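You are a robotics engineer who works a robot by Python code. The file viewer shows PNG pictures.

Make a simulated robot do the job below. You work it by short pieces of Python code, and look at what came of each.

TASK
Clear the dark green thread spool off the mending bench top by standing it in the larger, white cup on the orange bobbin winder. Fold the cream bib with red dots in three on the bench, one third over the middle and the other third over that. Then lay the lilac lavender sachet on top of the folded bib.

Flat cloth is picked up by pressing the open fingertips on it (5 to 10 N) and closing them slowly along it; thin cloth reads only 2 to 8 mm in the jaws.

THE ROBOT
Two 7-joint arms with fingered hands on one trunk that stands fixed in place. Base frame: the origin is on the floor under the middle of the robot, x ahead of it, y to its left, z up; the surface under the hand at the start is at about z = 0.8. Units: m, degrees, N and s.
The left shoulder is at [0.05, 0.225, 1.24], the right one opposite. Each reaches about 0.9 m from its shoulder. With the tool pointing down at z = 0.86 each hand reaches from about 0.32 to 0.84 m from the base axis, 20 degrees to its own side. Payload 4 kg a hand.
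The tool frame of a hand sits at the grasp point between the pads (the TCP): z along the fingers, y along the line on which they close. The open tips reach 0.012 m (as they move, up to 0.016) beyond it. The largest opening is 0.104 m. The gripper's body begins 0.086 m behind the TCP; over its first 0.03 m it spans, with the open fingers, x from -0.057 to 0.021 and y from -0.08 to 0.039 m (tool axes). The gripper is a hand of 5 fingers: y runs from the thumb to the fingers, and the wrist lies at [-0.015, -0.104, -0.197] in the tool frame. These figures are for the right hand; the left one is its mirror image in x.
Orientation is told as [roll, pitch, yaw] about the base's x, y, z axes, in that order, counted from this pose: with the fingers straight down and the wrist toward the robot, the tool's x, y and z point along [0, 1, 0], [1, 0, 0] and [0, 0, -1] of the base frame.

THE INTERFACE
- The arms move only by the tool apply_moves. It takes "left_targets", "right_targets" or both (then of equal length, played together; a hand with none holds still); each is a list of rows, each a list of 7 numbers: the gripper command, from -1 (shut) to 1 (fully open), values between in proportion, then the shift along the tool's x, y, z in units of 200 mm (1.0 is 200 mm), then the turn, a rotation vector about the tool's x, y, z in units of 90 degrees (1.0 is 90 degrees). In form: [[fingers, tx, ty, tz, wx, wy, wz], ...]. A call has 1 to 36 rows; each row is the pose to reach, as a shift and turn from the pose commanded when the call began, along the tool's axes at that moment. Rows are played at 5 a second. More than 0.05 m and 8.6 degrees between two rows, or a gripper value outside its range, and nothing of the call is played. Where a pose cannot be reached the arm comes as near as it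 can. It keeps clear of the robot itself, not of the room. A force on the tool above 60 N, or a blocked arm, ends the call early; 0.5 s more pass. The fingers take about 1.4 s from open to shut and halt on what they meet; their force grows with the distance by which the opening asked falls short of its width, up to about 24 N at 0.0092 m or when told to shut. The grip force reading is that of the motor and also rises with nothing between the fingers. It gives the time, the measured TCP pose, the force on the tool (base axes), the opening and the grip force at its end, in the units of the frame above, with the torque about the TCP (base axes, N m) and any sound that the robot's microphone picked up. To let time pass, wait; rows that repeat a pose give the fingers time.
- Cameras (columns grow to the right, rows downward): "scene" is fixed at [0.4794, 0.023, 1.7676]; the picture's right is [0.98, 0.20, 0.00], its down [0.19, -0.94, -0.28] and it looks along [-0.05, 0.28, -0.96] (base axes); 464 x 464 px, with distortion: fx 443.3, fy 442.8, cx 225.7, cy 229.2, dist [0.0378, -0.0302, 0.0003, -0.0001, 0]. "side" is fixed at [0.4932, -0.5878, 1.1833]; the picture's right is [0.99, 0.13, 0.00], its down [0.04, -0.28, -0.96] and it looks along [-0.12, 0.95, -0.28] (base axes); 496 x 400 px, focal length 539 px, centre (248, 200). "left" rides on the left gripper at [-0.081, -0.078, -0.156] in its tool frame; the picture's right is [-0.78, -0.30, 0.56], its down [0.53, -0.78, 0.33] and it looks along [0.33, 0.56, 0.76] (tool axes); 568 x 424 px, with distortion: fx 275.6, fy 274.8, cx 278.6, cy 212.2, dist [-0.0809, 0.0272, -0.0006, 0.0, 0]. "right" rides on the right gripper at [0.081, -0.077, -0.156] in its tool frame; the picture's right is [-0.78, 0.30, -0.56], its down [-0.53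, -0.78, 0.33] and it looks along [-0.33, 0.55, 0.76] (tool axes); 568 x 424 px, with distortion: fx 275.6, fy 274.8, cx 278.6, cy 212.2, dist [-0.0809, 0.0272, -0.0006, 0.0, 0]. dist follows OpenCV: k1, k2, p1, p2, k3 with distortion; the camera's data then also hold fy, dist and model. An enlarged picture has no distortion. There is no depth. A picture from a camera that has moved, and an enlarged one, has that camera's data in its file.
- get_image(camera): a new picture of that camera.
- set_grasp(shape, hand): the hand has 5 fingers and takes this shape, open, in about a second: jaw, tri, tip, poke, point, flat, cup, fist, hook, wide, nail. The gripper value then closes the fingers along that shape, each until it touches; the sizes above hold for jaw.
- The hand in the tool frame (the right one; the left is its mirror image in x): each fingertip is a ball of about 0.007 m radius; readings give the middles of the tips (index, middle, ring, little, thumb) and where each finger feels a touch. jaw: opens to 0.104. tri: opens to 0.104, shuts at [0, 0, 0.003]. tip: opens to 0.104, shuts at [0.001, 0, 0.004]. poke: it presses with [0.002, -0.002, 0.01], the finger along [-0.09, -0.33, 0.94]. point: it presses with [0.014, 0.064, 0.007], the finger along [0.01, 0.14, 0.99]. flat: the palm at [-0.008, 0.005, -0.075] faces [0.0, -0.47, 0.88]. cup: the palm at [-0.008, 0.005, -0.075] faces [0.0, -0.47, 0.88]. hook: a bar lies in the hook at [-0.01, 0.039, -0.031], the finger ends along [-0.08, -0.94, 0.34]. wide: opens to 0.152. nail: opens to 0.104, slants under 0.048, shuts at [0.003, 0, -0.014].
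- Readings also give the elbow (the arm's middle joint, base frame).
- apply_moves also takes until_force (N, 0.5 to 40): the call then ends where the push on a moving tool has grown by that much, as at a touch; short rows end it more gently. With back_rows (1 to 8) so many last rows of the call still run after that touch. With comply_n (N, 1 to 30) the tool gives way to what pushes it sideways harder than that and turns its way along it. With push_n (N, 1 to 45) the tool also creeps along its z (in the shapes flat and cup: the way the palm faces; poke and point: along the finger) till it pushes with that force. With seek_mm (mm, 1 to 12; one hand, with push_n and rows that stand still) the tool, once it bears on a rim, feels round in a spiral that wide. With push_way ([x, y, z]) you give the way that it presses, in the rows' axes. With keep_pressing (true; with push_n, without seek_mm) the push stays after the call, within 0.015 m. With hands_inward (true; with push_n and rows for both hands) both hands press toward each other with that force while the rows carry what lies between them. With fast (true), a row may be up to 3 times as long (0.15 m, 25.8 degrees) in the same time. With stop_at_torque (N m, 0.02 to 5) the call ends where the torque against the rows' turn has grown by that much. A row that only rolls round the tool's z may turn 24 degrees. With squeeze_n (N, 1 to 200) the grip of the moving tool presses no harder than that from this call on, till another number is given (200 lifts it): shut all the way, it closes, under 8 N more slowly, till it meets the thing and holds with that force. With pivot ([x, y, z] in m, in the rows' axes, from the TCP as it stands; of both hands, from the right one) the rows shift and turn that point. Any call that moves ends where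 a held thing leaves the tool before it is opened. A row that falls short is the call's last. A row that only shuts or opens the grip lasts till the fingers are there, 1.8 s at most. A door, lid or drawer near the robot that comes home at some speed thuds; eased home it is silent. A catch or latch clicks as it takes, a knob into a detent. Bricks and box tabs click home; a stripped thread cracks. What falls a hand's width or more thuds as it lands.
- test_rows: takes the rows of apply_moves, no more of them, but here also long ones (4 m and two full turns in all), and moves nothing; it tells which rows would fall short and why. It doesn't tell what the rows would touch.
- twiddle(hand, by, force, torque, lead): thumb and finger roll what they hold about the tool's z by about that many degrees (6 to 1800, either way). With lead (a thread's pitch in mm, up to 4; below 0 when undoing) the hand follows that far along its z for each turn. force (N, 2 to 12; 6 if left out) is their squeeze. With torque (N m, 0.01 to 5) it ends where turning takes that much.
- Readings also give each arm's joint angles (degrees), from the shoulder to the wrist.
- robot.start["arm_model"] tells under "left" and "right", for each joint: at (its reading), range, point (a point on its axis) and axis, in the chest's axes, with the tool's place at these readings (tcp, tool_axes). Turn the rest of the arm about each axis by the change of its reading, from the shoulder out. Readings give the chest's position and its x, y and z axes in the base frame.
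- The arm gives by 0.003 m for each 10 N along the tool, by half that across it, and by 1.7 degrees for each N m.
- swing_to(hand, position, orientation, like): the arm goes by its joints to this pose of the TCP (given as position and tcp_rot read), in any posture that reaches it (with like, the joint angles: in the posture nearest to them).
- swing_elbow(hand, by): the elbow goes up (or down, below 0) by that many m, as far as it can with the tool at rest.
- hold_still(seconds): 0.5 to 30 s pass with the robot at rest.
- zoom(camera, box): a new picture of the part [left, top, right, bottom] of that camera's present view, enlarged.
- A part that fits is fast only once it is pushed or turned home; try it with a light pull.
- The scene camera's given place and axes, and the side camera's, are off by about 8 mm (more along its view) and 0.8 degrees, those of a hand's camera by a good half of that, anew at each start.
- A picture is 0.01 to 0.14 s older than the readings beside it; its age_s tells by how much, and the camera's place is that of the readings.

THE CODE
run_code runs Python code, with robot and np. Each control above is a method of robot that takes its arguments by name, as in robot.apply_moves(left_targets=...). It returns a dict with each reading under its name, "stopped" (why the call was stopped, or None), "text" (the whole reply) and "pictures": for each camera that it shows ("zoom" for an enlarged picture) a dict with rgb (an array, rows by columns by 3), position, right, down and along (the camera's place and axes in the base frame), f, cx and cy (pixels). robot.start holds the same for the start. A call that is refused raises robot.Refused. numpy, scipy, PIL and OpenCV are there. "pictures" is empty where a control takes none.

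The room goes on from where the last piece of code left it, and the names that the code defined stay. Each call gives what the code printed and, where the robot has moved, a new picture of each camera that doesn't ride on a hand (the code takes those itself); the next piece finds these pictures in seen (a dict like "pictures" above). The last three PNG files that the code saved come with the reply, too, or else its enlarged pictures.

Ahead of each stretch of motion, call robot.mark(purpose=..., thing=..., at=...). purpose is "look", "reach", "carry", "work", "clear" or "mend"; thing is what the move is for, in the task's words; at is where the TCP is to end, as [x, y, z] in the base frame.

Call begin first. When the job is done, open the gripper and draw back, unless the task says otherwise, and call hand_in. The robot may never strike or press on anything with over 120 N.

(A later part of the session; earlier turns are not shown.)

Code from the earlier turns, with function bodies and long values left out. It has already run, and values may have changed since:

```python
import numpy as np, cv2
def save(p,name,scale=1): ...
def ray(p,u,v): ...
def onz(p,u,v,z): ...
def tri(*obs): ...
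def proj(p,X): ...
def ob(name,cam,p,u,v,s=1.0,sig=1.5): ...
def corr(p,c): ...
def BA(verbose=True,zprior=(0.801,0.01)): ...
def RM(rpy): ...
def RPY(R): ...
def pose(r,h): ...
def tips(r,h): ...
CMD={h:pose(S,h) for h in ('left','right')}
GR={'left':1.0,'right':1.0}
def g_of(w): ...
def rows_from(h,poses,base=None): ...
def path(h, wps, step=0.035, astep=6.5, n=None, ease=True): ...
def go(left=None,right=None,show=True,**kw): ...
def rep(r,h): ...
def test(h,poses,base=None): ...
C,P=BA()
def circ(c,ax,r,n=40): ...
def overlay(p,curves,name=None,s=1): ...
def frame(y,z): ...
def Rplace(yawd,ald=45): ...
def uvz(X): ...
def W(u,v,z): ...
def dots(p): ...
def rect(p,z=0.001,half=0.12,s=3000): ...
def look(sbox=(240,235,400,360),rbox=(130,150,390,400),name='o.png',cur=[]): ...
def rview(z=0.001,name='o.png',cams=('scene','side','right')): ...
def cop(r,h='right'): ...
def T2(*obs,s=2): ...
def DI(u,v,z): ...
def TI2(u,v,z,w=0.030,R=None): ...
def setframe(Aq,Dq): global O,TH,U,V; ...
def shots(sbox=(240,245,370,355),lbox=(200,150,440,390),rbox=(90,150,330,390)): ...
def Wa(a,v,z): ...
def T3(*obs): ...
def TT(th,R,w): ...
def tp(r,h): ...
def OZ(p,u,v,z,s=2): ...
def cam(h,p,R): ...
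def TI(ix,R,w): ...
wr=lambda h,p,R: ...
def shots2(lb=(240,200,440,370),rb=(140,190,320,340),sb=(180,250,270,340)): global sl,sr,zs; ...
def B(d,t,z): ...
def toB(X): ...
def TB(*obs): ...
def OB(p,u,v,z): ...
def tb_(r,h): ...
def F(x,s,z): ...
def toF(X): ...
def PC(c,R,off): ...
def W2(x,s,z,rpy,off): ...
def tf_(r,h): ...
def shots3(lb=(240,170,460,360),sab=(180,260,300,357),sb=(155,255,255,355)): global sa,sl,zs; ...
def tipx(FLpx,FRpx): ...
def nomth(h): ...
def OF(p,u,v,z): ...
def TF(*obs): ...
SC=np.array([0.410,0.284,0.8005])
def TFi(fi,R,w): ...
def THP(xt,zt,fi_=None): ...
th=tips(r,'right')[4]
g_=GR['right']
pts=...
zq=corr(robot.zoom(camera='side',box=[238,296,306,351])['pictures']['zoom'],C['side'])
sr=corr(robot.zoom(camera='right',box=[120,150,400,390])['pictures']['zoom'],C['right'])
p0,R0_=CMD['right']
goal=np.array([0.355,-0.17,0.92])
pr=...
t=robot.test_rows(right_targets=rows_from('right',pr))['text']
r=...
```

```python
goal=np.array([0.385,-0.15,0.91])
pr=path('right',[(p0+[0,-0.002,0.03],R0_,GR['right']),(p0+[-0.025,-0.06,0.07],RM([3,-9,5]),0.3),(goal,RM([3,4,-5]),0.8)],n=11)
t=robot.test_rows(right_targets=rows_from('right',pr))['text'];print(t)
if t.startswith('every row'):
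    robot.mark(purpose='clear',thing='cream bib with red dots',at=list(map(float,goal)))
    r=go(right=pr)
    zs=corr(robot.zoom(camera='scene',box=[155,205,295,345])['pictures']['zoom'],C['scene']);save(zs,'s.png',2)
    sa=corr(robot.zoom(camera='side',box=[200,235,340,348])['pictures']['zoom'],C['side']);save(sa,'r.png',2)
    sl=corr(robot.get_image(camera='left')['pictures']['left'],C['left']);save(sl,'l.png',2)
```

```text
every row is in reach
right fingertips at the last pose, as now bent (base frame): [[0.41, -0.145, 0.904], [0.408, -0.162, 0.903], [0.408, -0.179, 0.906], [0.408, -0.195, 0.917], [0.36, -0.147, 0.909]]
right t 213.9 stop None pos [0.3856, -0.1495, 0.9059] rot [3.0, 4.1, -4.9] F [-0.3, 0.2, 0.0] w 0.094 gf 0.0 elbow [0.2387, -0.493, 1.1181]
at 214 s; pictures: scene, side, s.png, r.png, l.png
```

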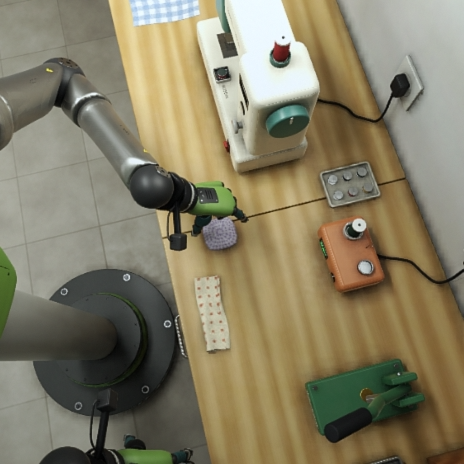

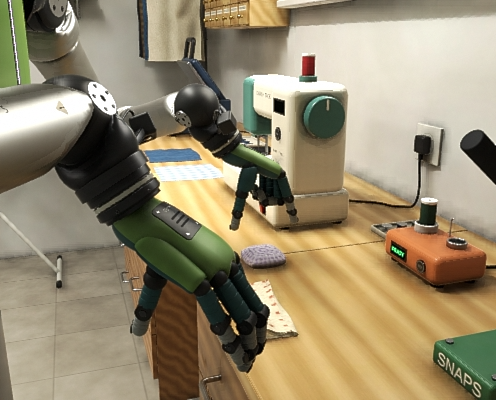

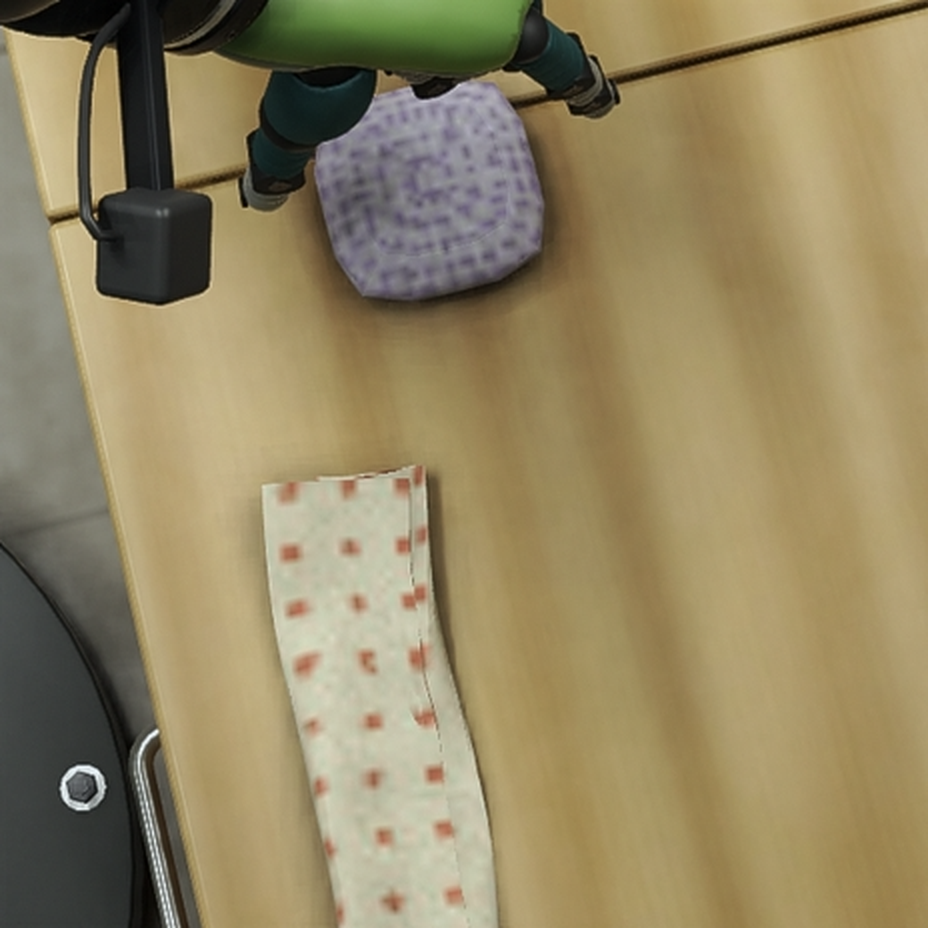

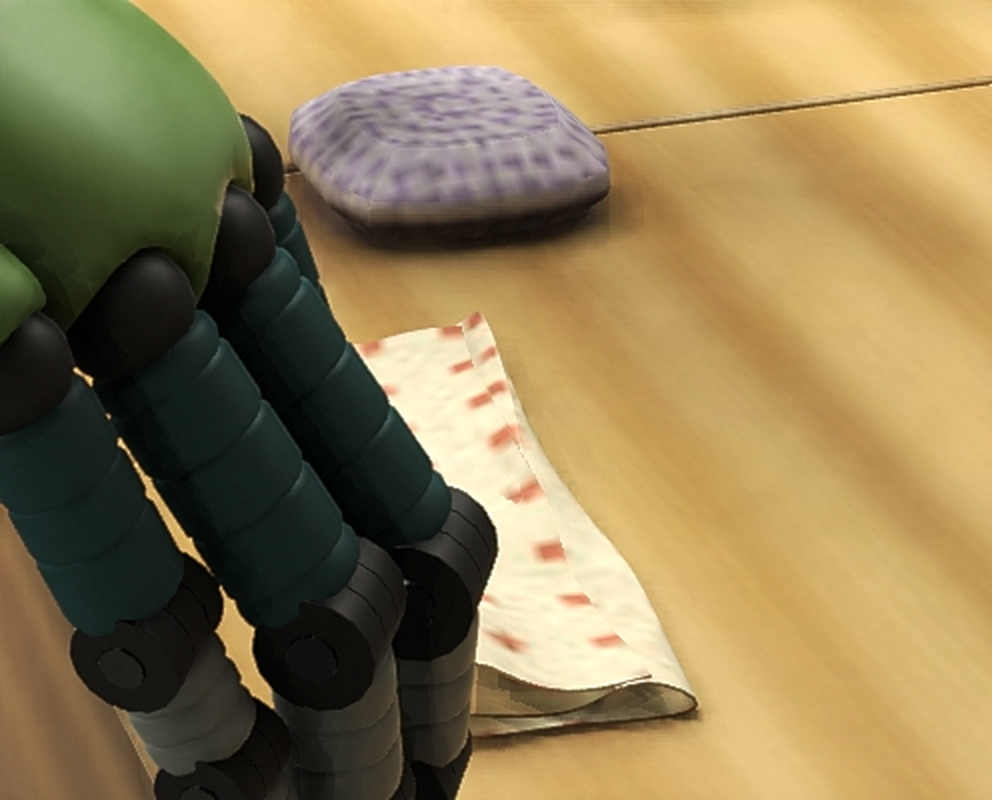

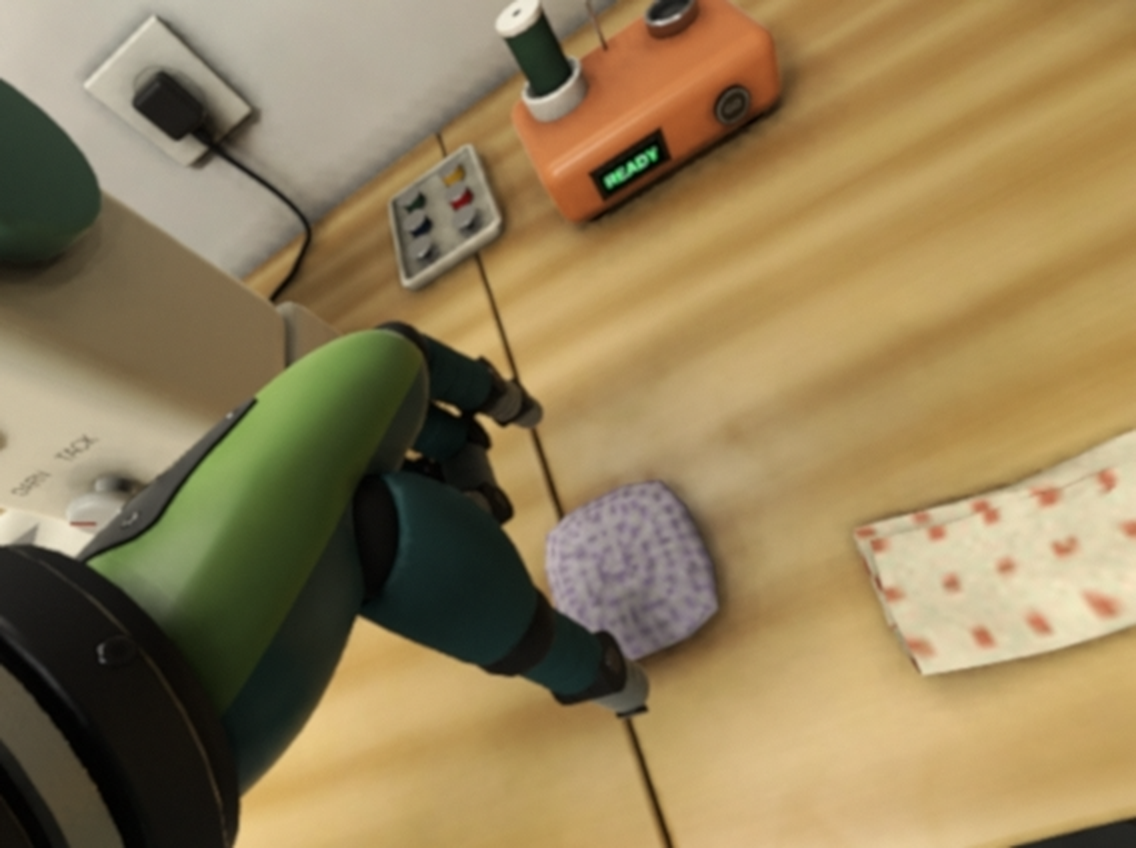

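```python
def OW(p,u,v,z): return onz(p,(u+.5)/2-.5,(v+.5)/2-.5,0.8005+z)
def TW(*obs):
    X,e=tri(*[(p,(u+.5)/2-.5,(v+.5)/2-.5) for p,u,v in obs]);return np.round(X,4),e
print('corner nr',TW((zs,365,296),(sa,368,207),(sl,718,607)))
print('corner fr',TW((zs,541,250),(sa,609,175),(sl,661,482)))
for z in (0.012,0.015):
    pts=np.array([OW(zs,u,v,z) for u,v in [(365,296),(410,300),(490,281),(541,250),(544,205),(522,120),(492,83),(316,150),(316,185),(335,255)]])
    e1=np.array([np.cos(np.radians(27)),np.sin(np.radians(27)),0]);e2=np.array([-e1[1],e1[0],0])
    print(z,np.round(np.c_[(pts-SC)@e1,(pts-SC)@e2]*1000,1).tolist())
zb=corr(robot.zoom(camera='scene',box=[165,265,260,360])['pictures']['zoom'],C['scene']);save(zb,'s.png',2)
zr=corr(robot.get_image(camera='right')['pictures']['right'],C['right']);save(zr,'r.png',2)
zq=corr(robot.zoom(camera='side',box=[235,235,295,283])['pictures']['zoom'],C['side']);save(zq,'l.png',2)
```

```text
corner nr (array([0.3944, 0.2432, 0.8109]), [0.0014, 0.0004, 0.0011])
corner fr (array([0.4492, 0.2701, 0.8107]), [0.0011, 0.0006, 0.0013])
0.012 [[-32.1, -31.1], [-18.0, -36.5], [9.5, -37.4], [28.8, -31.7], [34.1, -17.0], [35.2, 13.9], [29.0, 29.3], [-34.9, 22.5], [-38.0, 10.6], [-38.1, -14.7]]
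0.015 [[-32.2, -31.8], [-18.2, -37.2], [9.2, -38.1], [28.6, -32.5], [33.8, -17.7], [34.9, 13.0], [28.7, 28.4], [-35.0, 21.6], [-38.1, 9.7], [-38.2, -15.5]]
at 214 s; pictures: s.png, r.png, l.png
```

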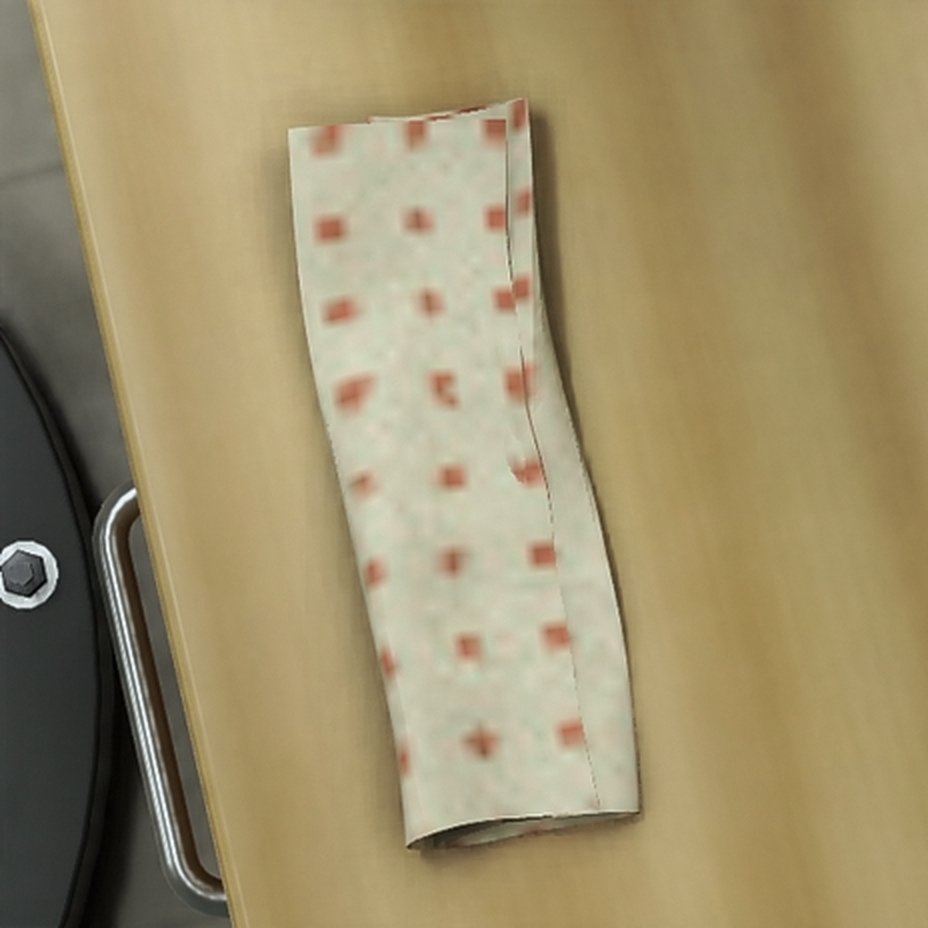

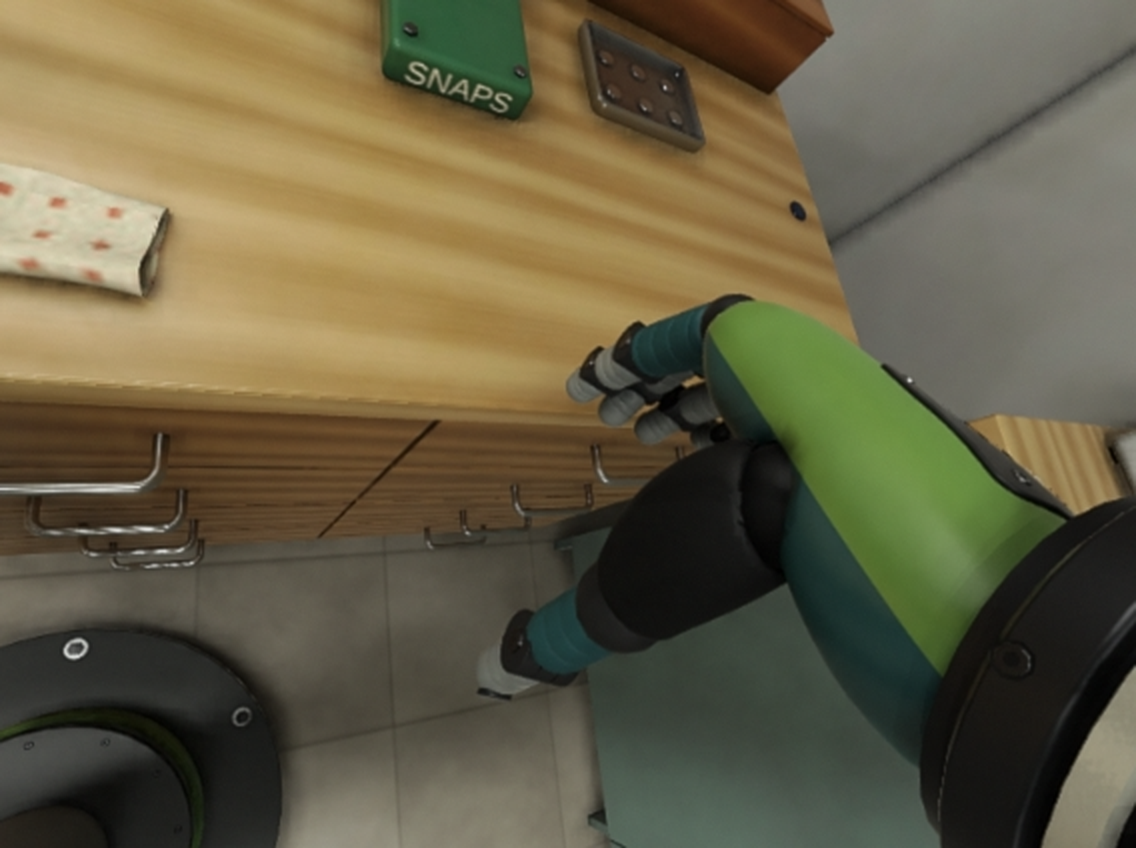

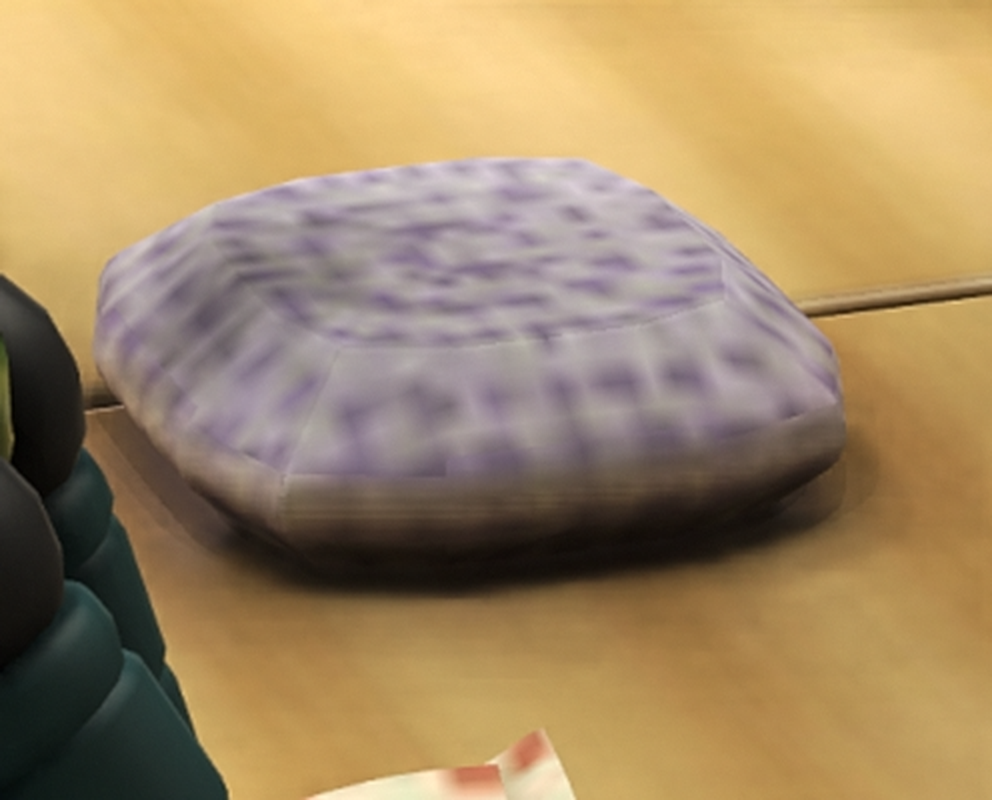

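```python
cs=np.array([OW(zb,u,v,0.008) for u,v in [(289,128),(528,98),(640,812),(407,848)]]);print(np.round(cs,4))
print('widths',np.linalg.norm(cs[0]-cs[1]),np.linalg.norm(cs[2]-cs[3]),'len',np.linalg.norm(cs[0]-cs[3]),np.linalg.norm(cs[1]-cs[2]))
midn=OW(zb,348,490,0.008);midf=OW(zb,580,452,0.008);print(midn,midf)
BC=(cs.mean(0)+(midn+midf)/2)/2;ax=(cs[0]+cs[1]-cs[2]-cs[3]);BY=np.degrees(np.arctan2(ax[1],ax[0]))-90;print(BC,BY)
SC2=SC-0.0015*e1-0.001*e2
robot.mark(purpose='reach',thing='lilac lavender sachet',at=list(map(float,SC2+[0,0,0.0135])))
r=robot.set_grasp(shape='tri',hand='left');GR['left']=1;CMD['left']=pose(r,'left')
print(r['left_fingertips'],r['left_gripper_width'],r['left_position'],r['left_tcp_rot'])
```

```text
[[0.3751 0.1736 0.8085]
 [0.4262 0.1907 0.8085]
 [0.4808 0.044  0.8085]
 [0.4334 0.0269 0.8085]]
widths 0.05387401208111195 0.05036177526610727 len 0.15784901731141934 0.15656966010790072
[0.4051 0.0981 0.8085] [0.4532 0.1162 0.8085]
[0.429  0.108  0.8085] 21.045616731301678
[[-0.0083, 0.0544, 0.0037], [0.009, 0.0534, 0.0041], [0.0257, -0.0065, -0.0561], [0.0362, -0.0084, -0.0622], [0.0006, -0.0596, 0.0014]] 0.1004 [0.41, 0.2832, 0.8755] [-7.9, 0.0, 27.2]
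at 215 s; pictures: scene, side
```

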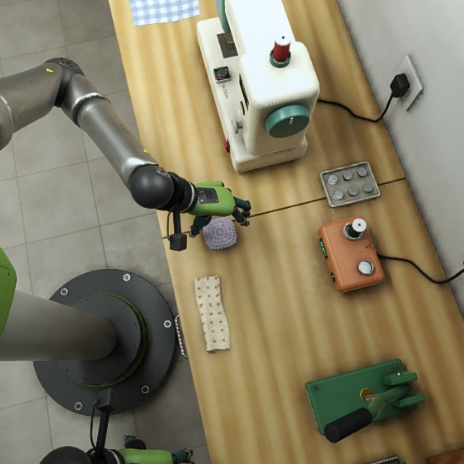

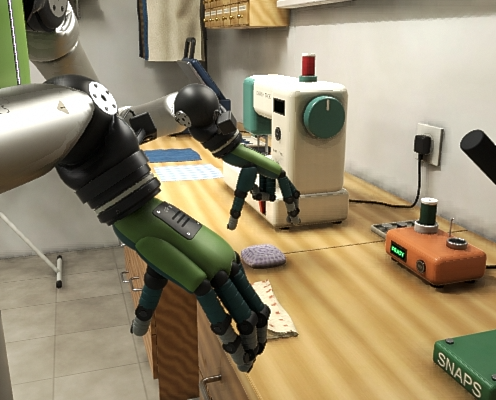

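```python
RG=RM([0,-1,26.5]);pg=SC2+[0,0,0.0138]
pl=path('left',[(pg+[0,0,0.03],RM([-2,-1,26.5]),g_of(0.098)),(pg,RG,g_of(0.095))],n=7)
t=robot.test_rows(left_targets=rows_from('left',pl))['text'];print(t)
if t.startswith('every row'):
    r=go(left=pl);T=tips(r,'left');print(np.round(np.c_[(T-SC2)@e1,(T-SC2)@e2,T[:,2]-0.8005]*1000,1))
    sl=corr(robot.zoom(camera='left',box=[150,130,410,340])['pictures']['zoom'],C['left']);save(sl,'l.png',2)
    zq=corr(robot.zoom(camera='side',box=[215,215,315,295])['pictures']['zoom'],C['side']);save(zq,'s.png',2)
```

```text
every row is in reach
left fingertips at the last pose, as now bent (base frame): [[0.461, 0.298, 0.812], [0.453, 0.313, 0.812], [0.391, 0.3, 0.871], [0.385, 0.309, 0.877], [0.356, 0.254, 0.812]]
left t 216.7 stop None pos [0.4108, 0.2817, 0.8155] rot [-0.1, -1.2, 26.5] F [-0.6, 0.6, -0.4] w 0.0944 gf 0.0 elbow [0.0549, 0.4567, 0.9776]
[[ 55.3 -11.   11.7]
 [ 55.8   7.8  12.3]
 [ -6.3  24.5  70.9]
 [ -8.2  35.   76.9]
 [-54.3  -0.7  11.5]]
at 217 s; pictures: scene, side, l.png, s.png
```

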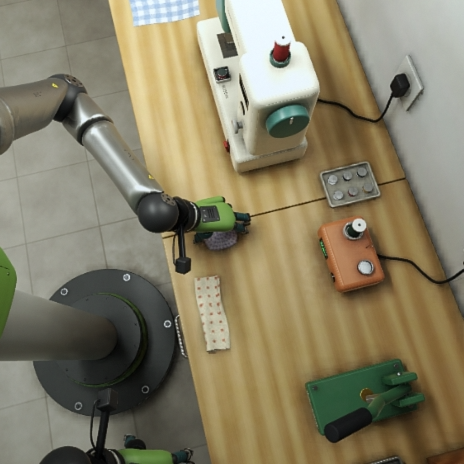

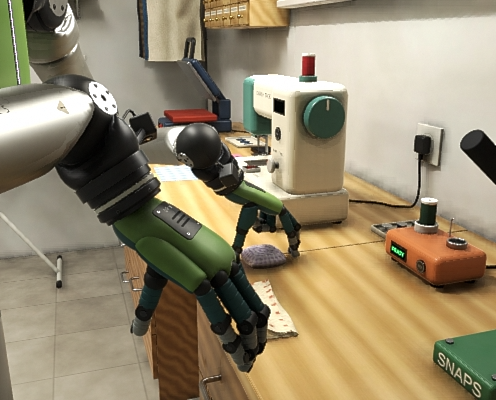

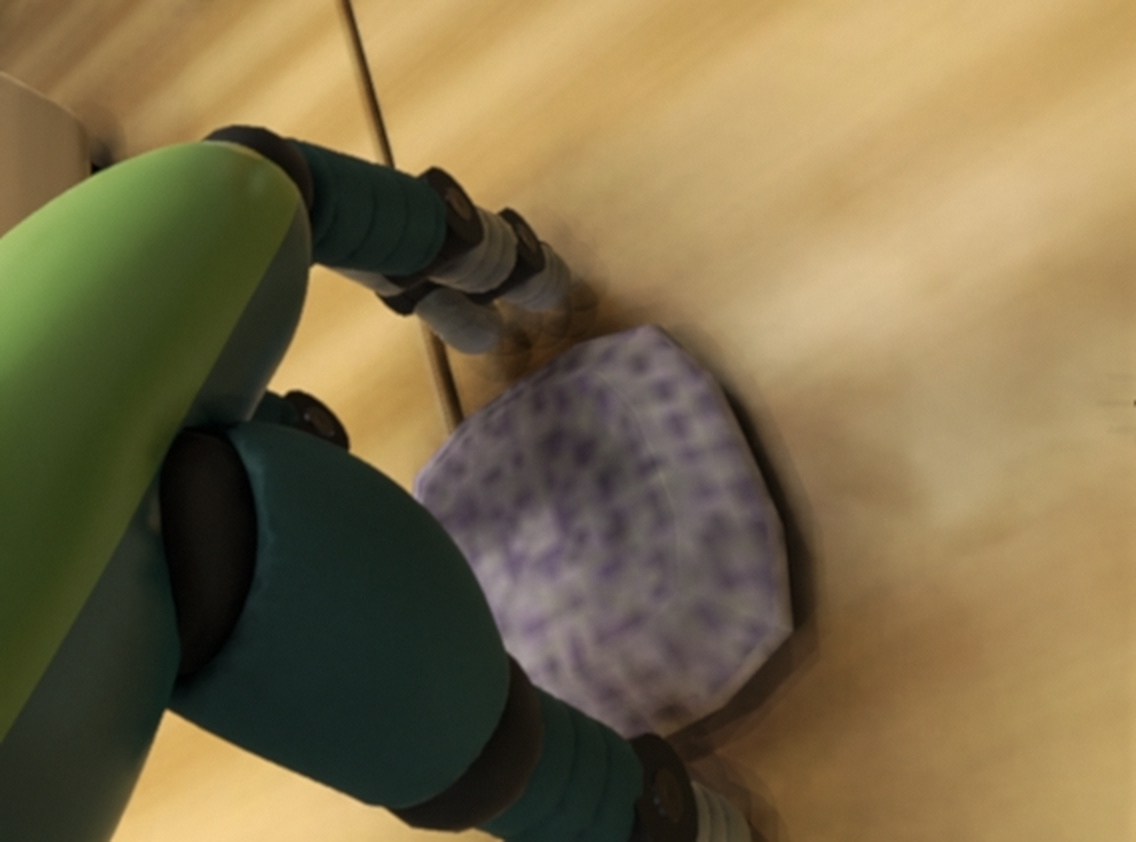

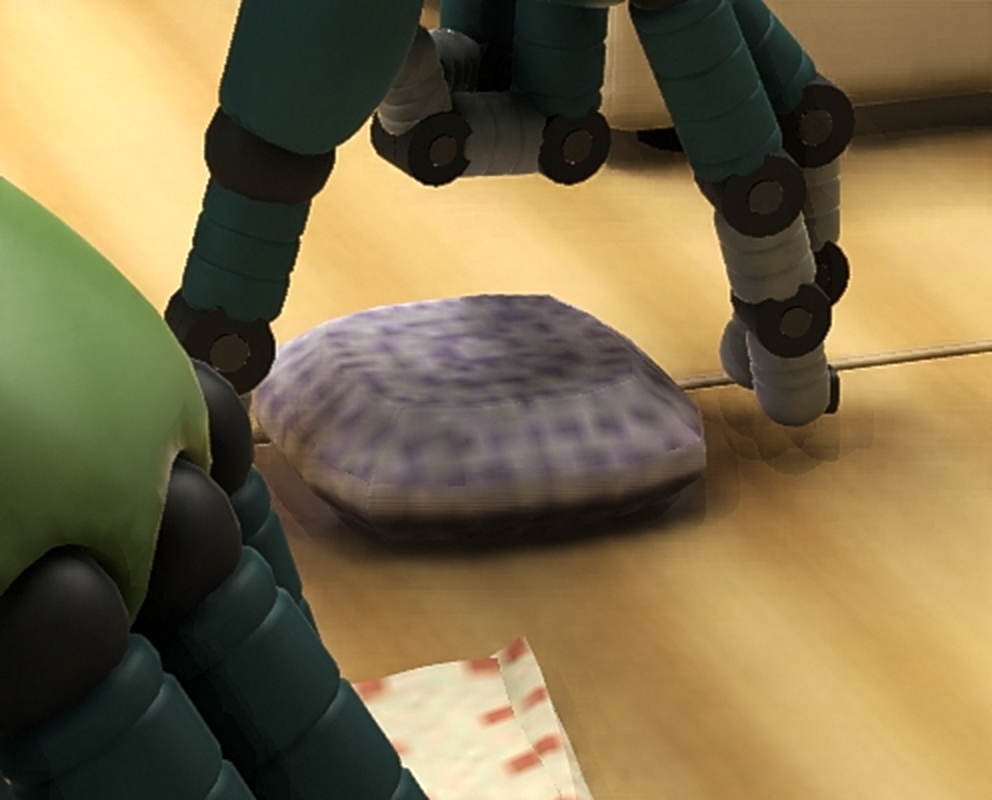

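```python
pg2=pg-[0,0,0.0012]
r=go(left=[(pg2,RG,g_of(0.085)),(pg2,RG,-1),(pg2,RG,-1)],squeeze_n=8)
T=tips(r,'left');print(np.round(np.c_[(T-SC2)@e1,(T-SC2)@e2,T[:,2]-0.8005]*1000,1));print([l for l in r['text'].split('\n') if 'touch' in l or 'feel' in l])
sl=corr(robot.zoom(camera='left',box=[150,130,410,340])['pictures']['zoom'],C['left']);save(sl,'l.png',2)
zq=corr(robot.zoom(camera='side',box=[215,215,315,295])['pictures']['zoom'],C['side']);save(zq,'s.png',2)
```

```text
left t 218.6 stop None pos [0.4097, 0.2794, 0.8139] rot [0.0, -1.2, 26.6] F [0.2, 0.0, 0.0] w 0.0648 gf 8.0 elbow [0.051, 0.4544, 0.9762]
[[ 39.3 -12.9   9.8]
 [ 40.3   6.   10.2]
 [ -8.6  22.   74.2]
 [ -9.3  32.8  80.9]
 [-39.3  -3.    9.5]]
['left_touch: [[-0.0075, 0.0354, 0.0045], [0.0091, 0.0346, 0.0051], -, -, [0.0001, -0.0318, 0.005]]']
at 219 s; pictures: scene, side, l.png, s.png
```

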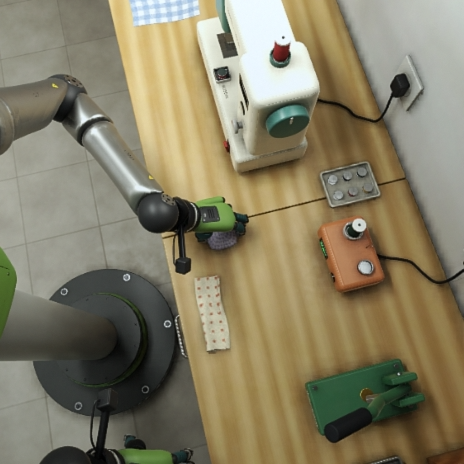

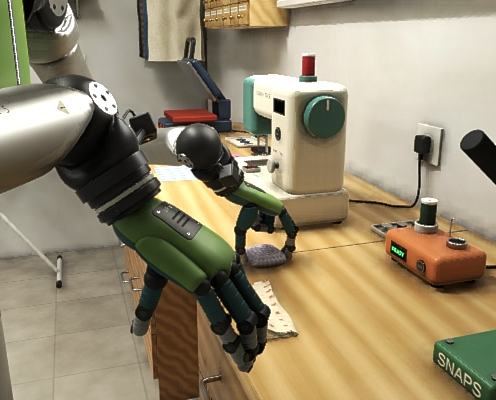

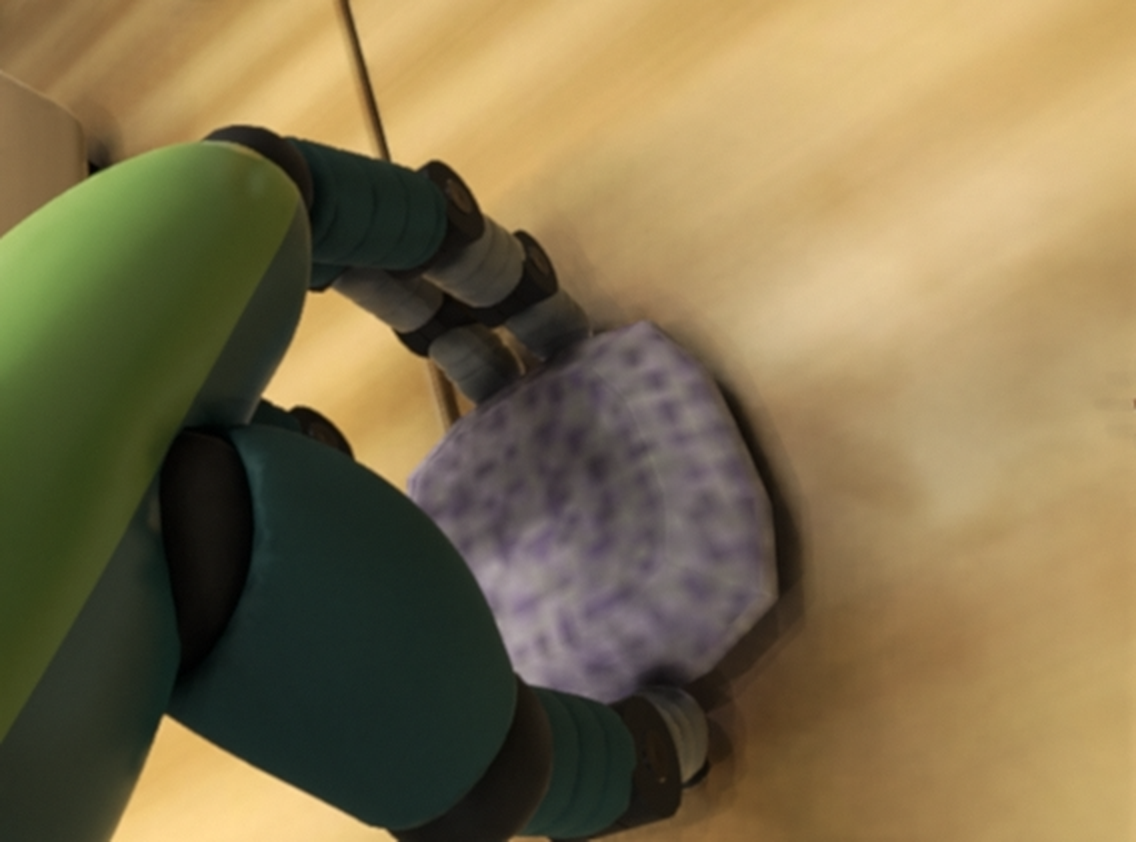

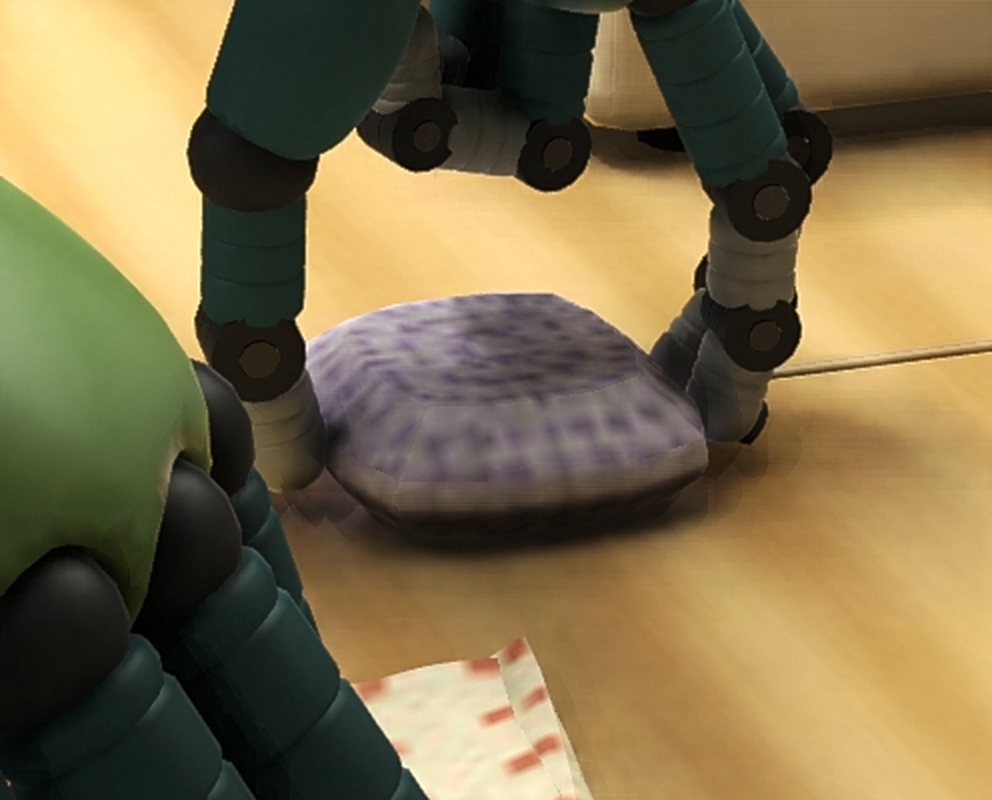

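```python
RD=RM([0,-1,21]);e2b=np.array([-np.sin(np.radians(21)),np.cos(np.radians(21)),0])
pd=np.array([BC[0],BC[1],0.8005+0.0132])-0.002*e2b
pl=path('left',[(pg2+[0,-0.002,0.022],RG,-1),(pg2+[0.005,-0.05,0.052],RM([0,-1,25]),-1),(pd+[-0.003,0.03,0.050],RM([0,-1,22]),-1),(pd+[0,0,0.028],RD,-1)],n=14)
dd=min(float(np.linalg.norm(cam('left',*a[:2])-cam('right',*CMD['right']))) for a in pl);print(dd)
t=robot.test_rows(left_targets=rows_from('left',pl))['text'];print(t)
if t.startswith('every row'):
    robot.mark(purpose='carry',thing='lilac lavender sachet',at=list(map(float,pd+[0,0,0.006])))
    r=go(left=pl);print([l for l in r['text'].split('\n') if 'touch' in l])
    sl=corr(robot.zoom(camera='left',box=[130,110,450,380])['pictures']['zoom'],C['left']);save(sl,'l.png',2)
    zq=corr(robot.zoom(camera='side',box=[215,250,335,347])['pictures']['zoom'],C['side']);save(zq,'s.png',2)
    zr=corr(robot.zoom(camera='right',box=[0,30,160,170])['pictures']['zoom'],C['right']);save(zr,'r.png',2)
```

```text
0.12241063297509051
every row is in reach
left fingertips at the last pose, as now bent (base frame): [[0.471, 0.111, 0.839], [0.465, 0.128, 0.839], [0.414, 0.125, 0.903], [0.41, 0.135, 0.909], [0.395, 0.091, 0.839]]
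left t 221.8 stop None pos [0.4311, 0.1046, 0.841] rot [0.0, -0.9, 20.9] F [-0.5, -0.1, 0.4] w 0.0547 gf 8.6 elbow [0.1451, 0.3324, 0.9218]
['left_touch: [[-0.0079, 0.031, 0.0049], [0.0093, 0.0318, 0.005], -, -, [-0.0016, -0.0281, 0.0042]]']
at 222 s; pictures: scene, side, l.png, s.png, r.png
```

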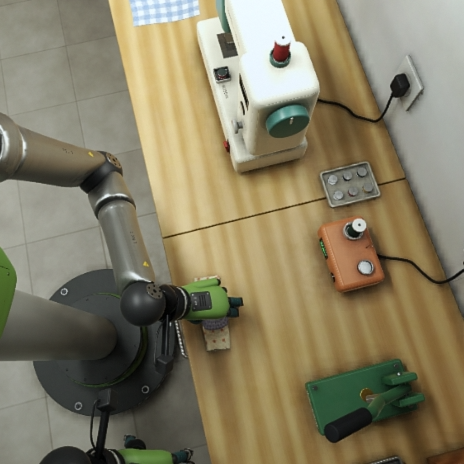

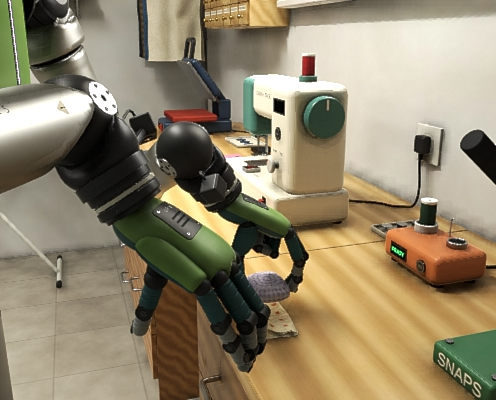

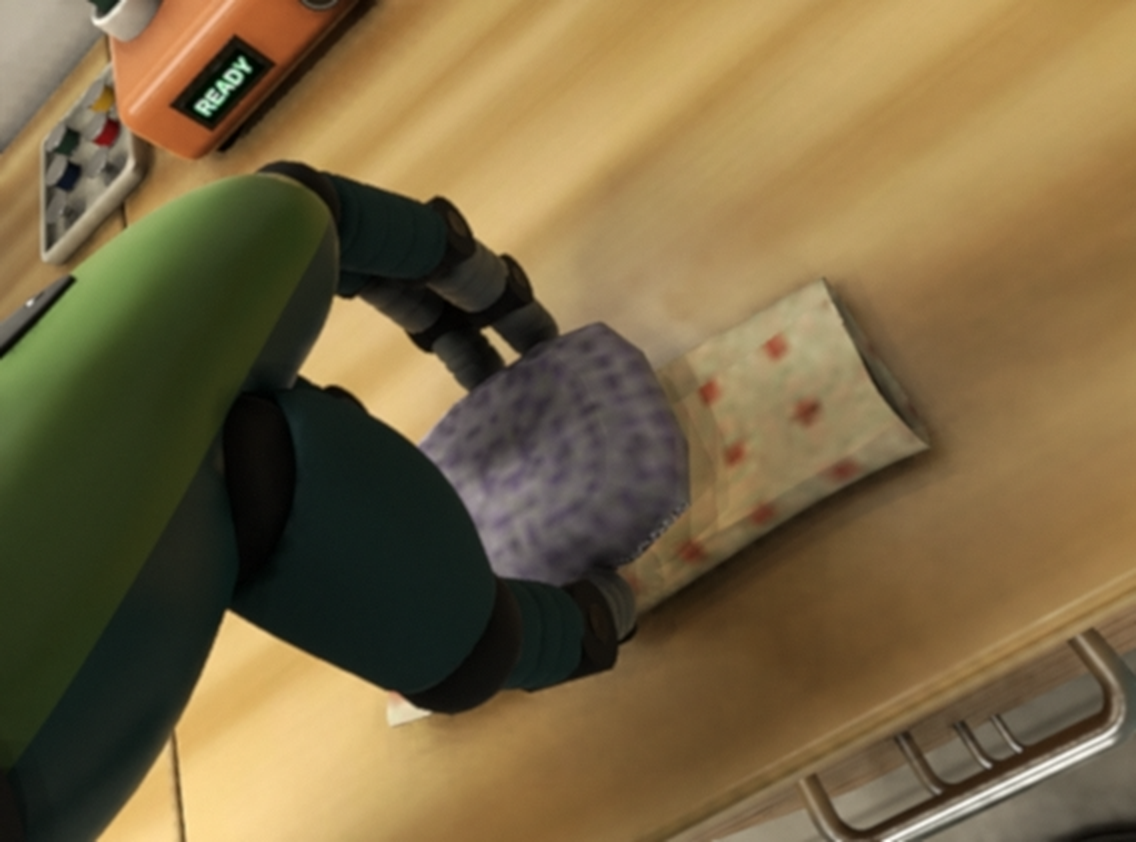

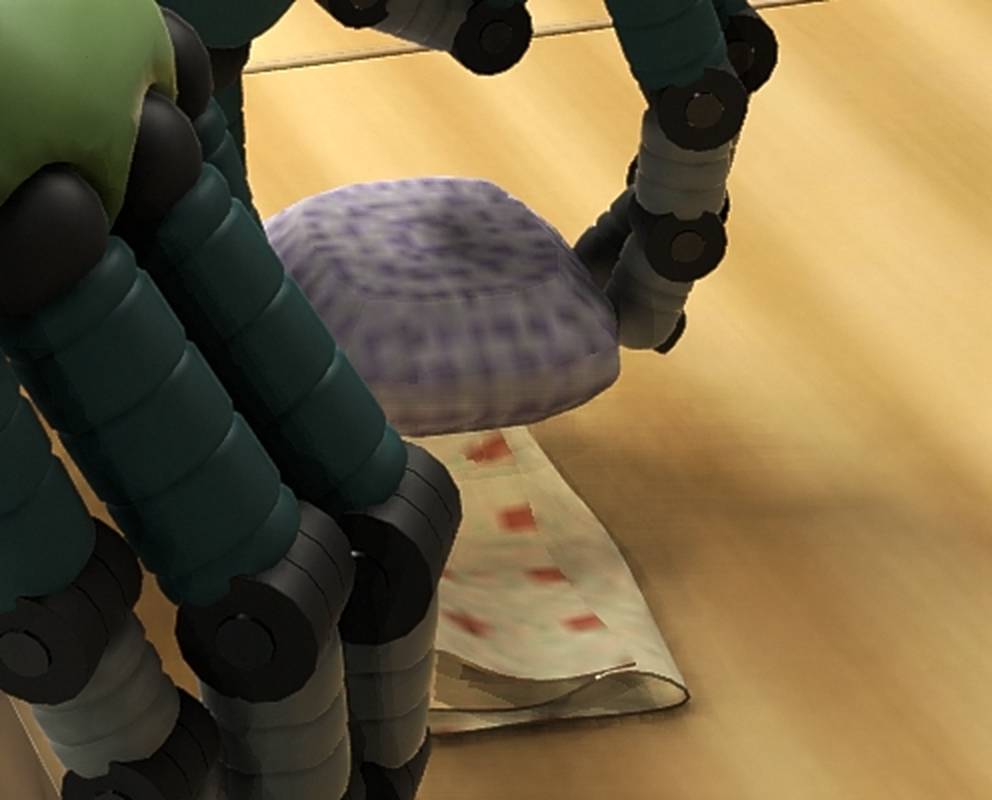

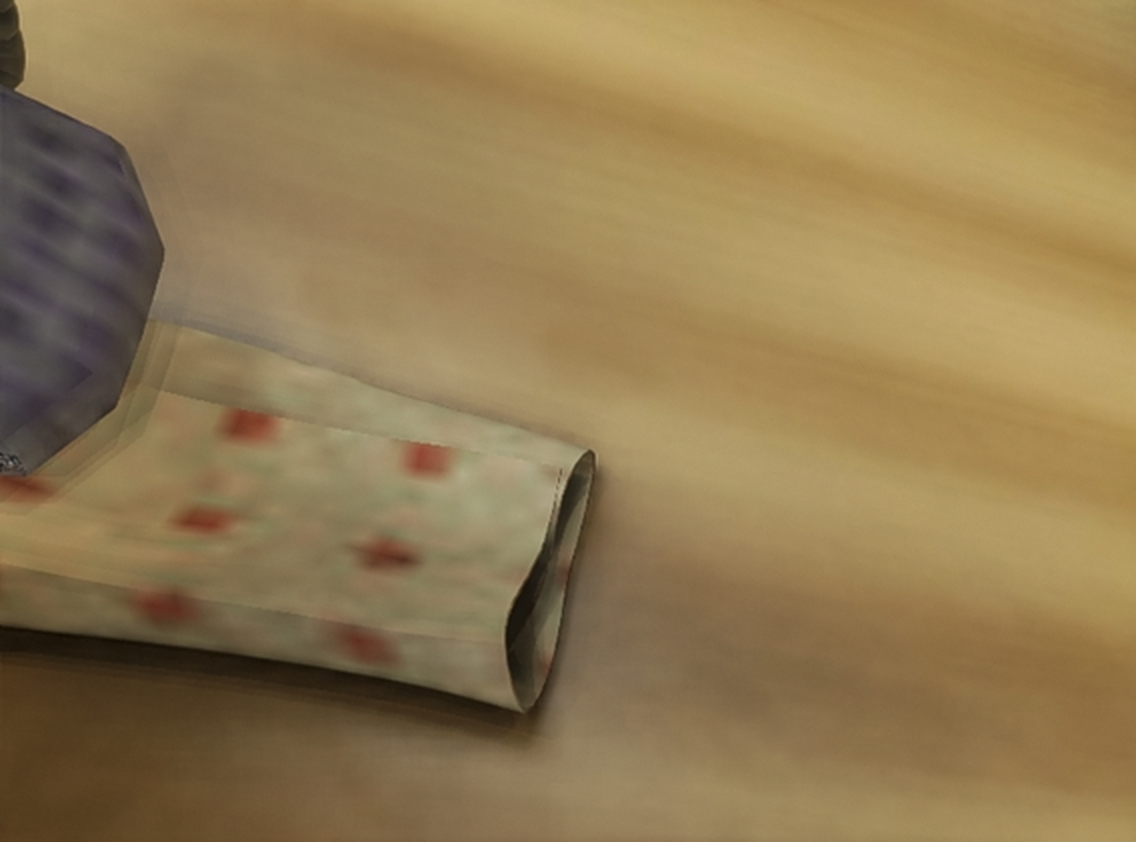

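```python
pe=pd+[-0.001,0.001,0.0055]
pl=path('left',[(pe,RD,-1)],n=5)
pl+=[(pe,RD,g_of(w_)) for w_ in (0.058,0.065,0.072,0.080,0.088,0.096,0.098)]
r=go(left=pl[:5],show=False);print(r['left_position'],r['left_contact_force'],r['left_gripper_width'],r['stopped'])
robot.mark(purpose='clear',thing='lilac lavender sachet',at=list(map(float,pe+[0,0,0.06])))
r=go(left=pl[5:]);print([l for l in r['text'].split('\n') if 'touch' in l])
sl=corr(robot.zoom(camera='left',box=[130,110,450,380])['pictures']['zoom'],C['left']);save(sl,'l.png',2)
zq=corr(robot.zoom(camera='side',box=[215,250,335,347])['pictures']['zoom'],C['side']);save(zq,'s.png',2)
```

```text
[0.4285, 0.1057, 0.8184] [0.7, -0.6, 0.3] 0.0542 None
left t 226.4 stop None pos [0.4286, 0.1057, 0.8184] rot [0.0, -0.9, 20.9] F [0.9, 0.2, 0.0] w 0.0975 gf 0.0 elbow [0.1372, 0.3386, 0.9204]
[]
at 226 s; pictures: scene, side, l.png, s.png
```

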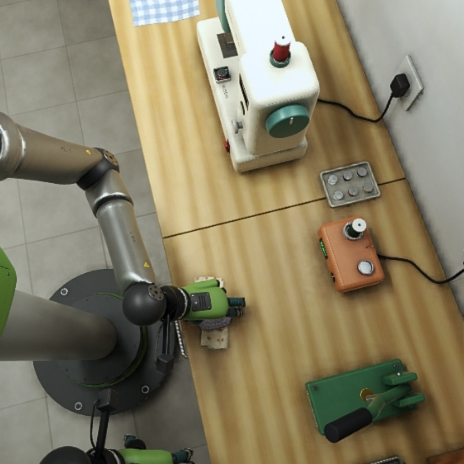

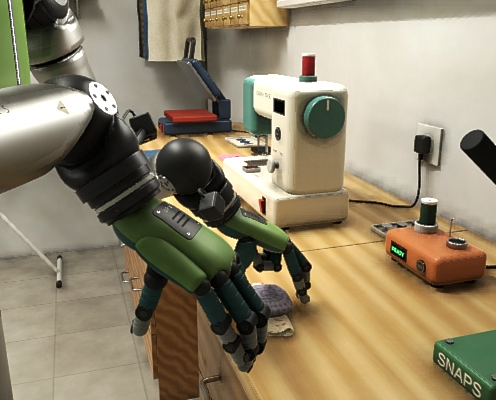

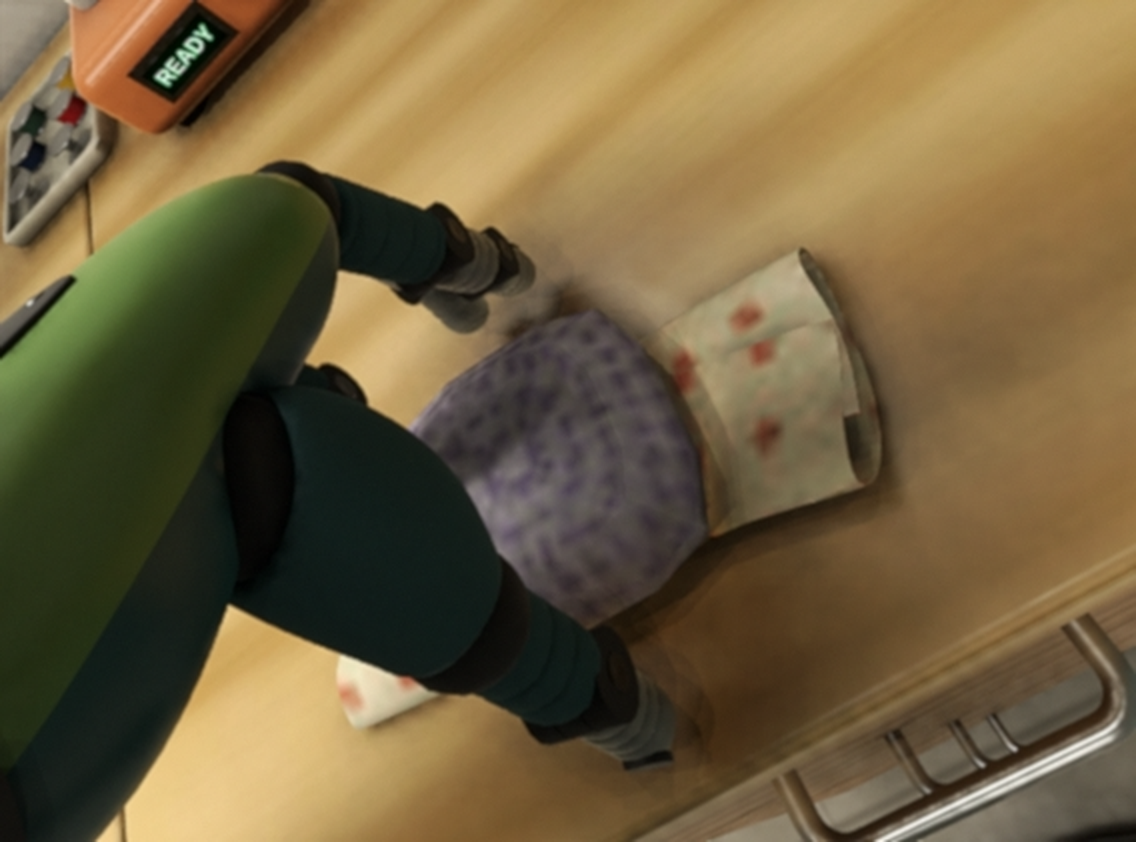

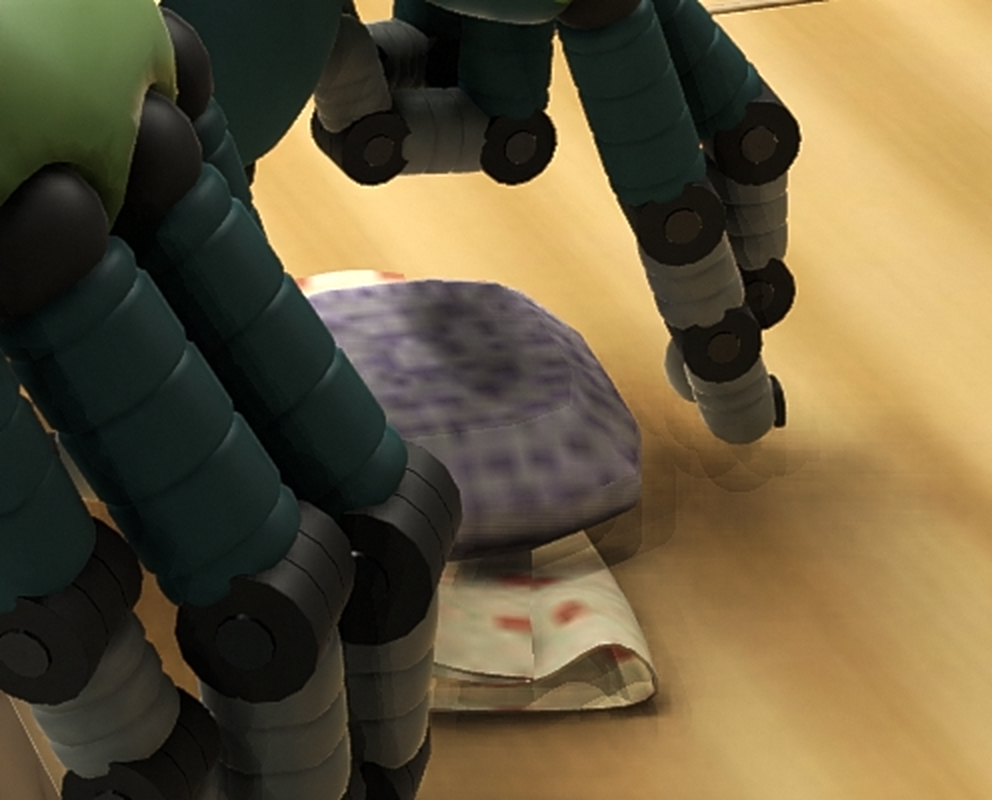

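```python
goal=np.array([0.40,0.255,0.905])
pl=path('left',[(pe+[0,0.002,0.045],RD,g_of(0.098)),(pe+[-0.008,0.05,0.078],RM([-3,0,19]),g_of(0.098)),(goal,RM([-8,0,15]),g_of(0.098))],n=10)
t=robot.test_rows(left_targets=rows_from('left',pl))['text'];print(t)
if t.startswith('every row'):
    robot.mark(purpose='clear',thing='lilac lavender sachet',at=list(map(float,goal)))
    r=go(left=pl)
    zb=corr(robot.zoom(camera='scene',box=[165,265,260,360])['pictures']['zoom'],C['scene']);save(zb,'s.png',2)
    sl=corr(robot.zoom(camera='left',box=[330,170,568,348])['pictures']['zoom'],C['left']);save(sl,'l.png',2)
    zr=corr(robot.zoom(camera='right',box=[0,50,130,170])['pictures']['zoom'],C['right']);save(zr,'r.png',2)
```

```text
every row is in reach
left fingertips at the last pose, as now bent (base frame): [[0.457, 0.259, 0.903], [0.453, 0.275, 0.9], [0.385, 0.283, 0.957], [0.381, 0.295, 0.962], [0.345, 0.239, 0.902]]
left t 228.9 stop None pos [0.3977, 0.254, 0.9068] rot [-8.1, 0.2, 14.9] F [0.0, 0.1, 1.0] w 0.0975 gf 0.0 elbow [0.0537, 0.479, 0.9982]
at 229 s; pictures: scene, side, s.png, l.png, r.png
```

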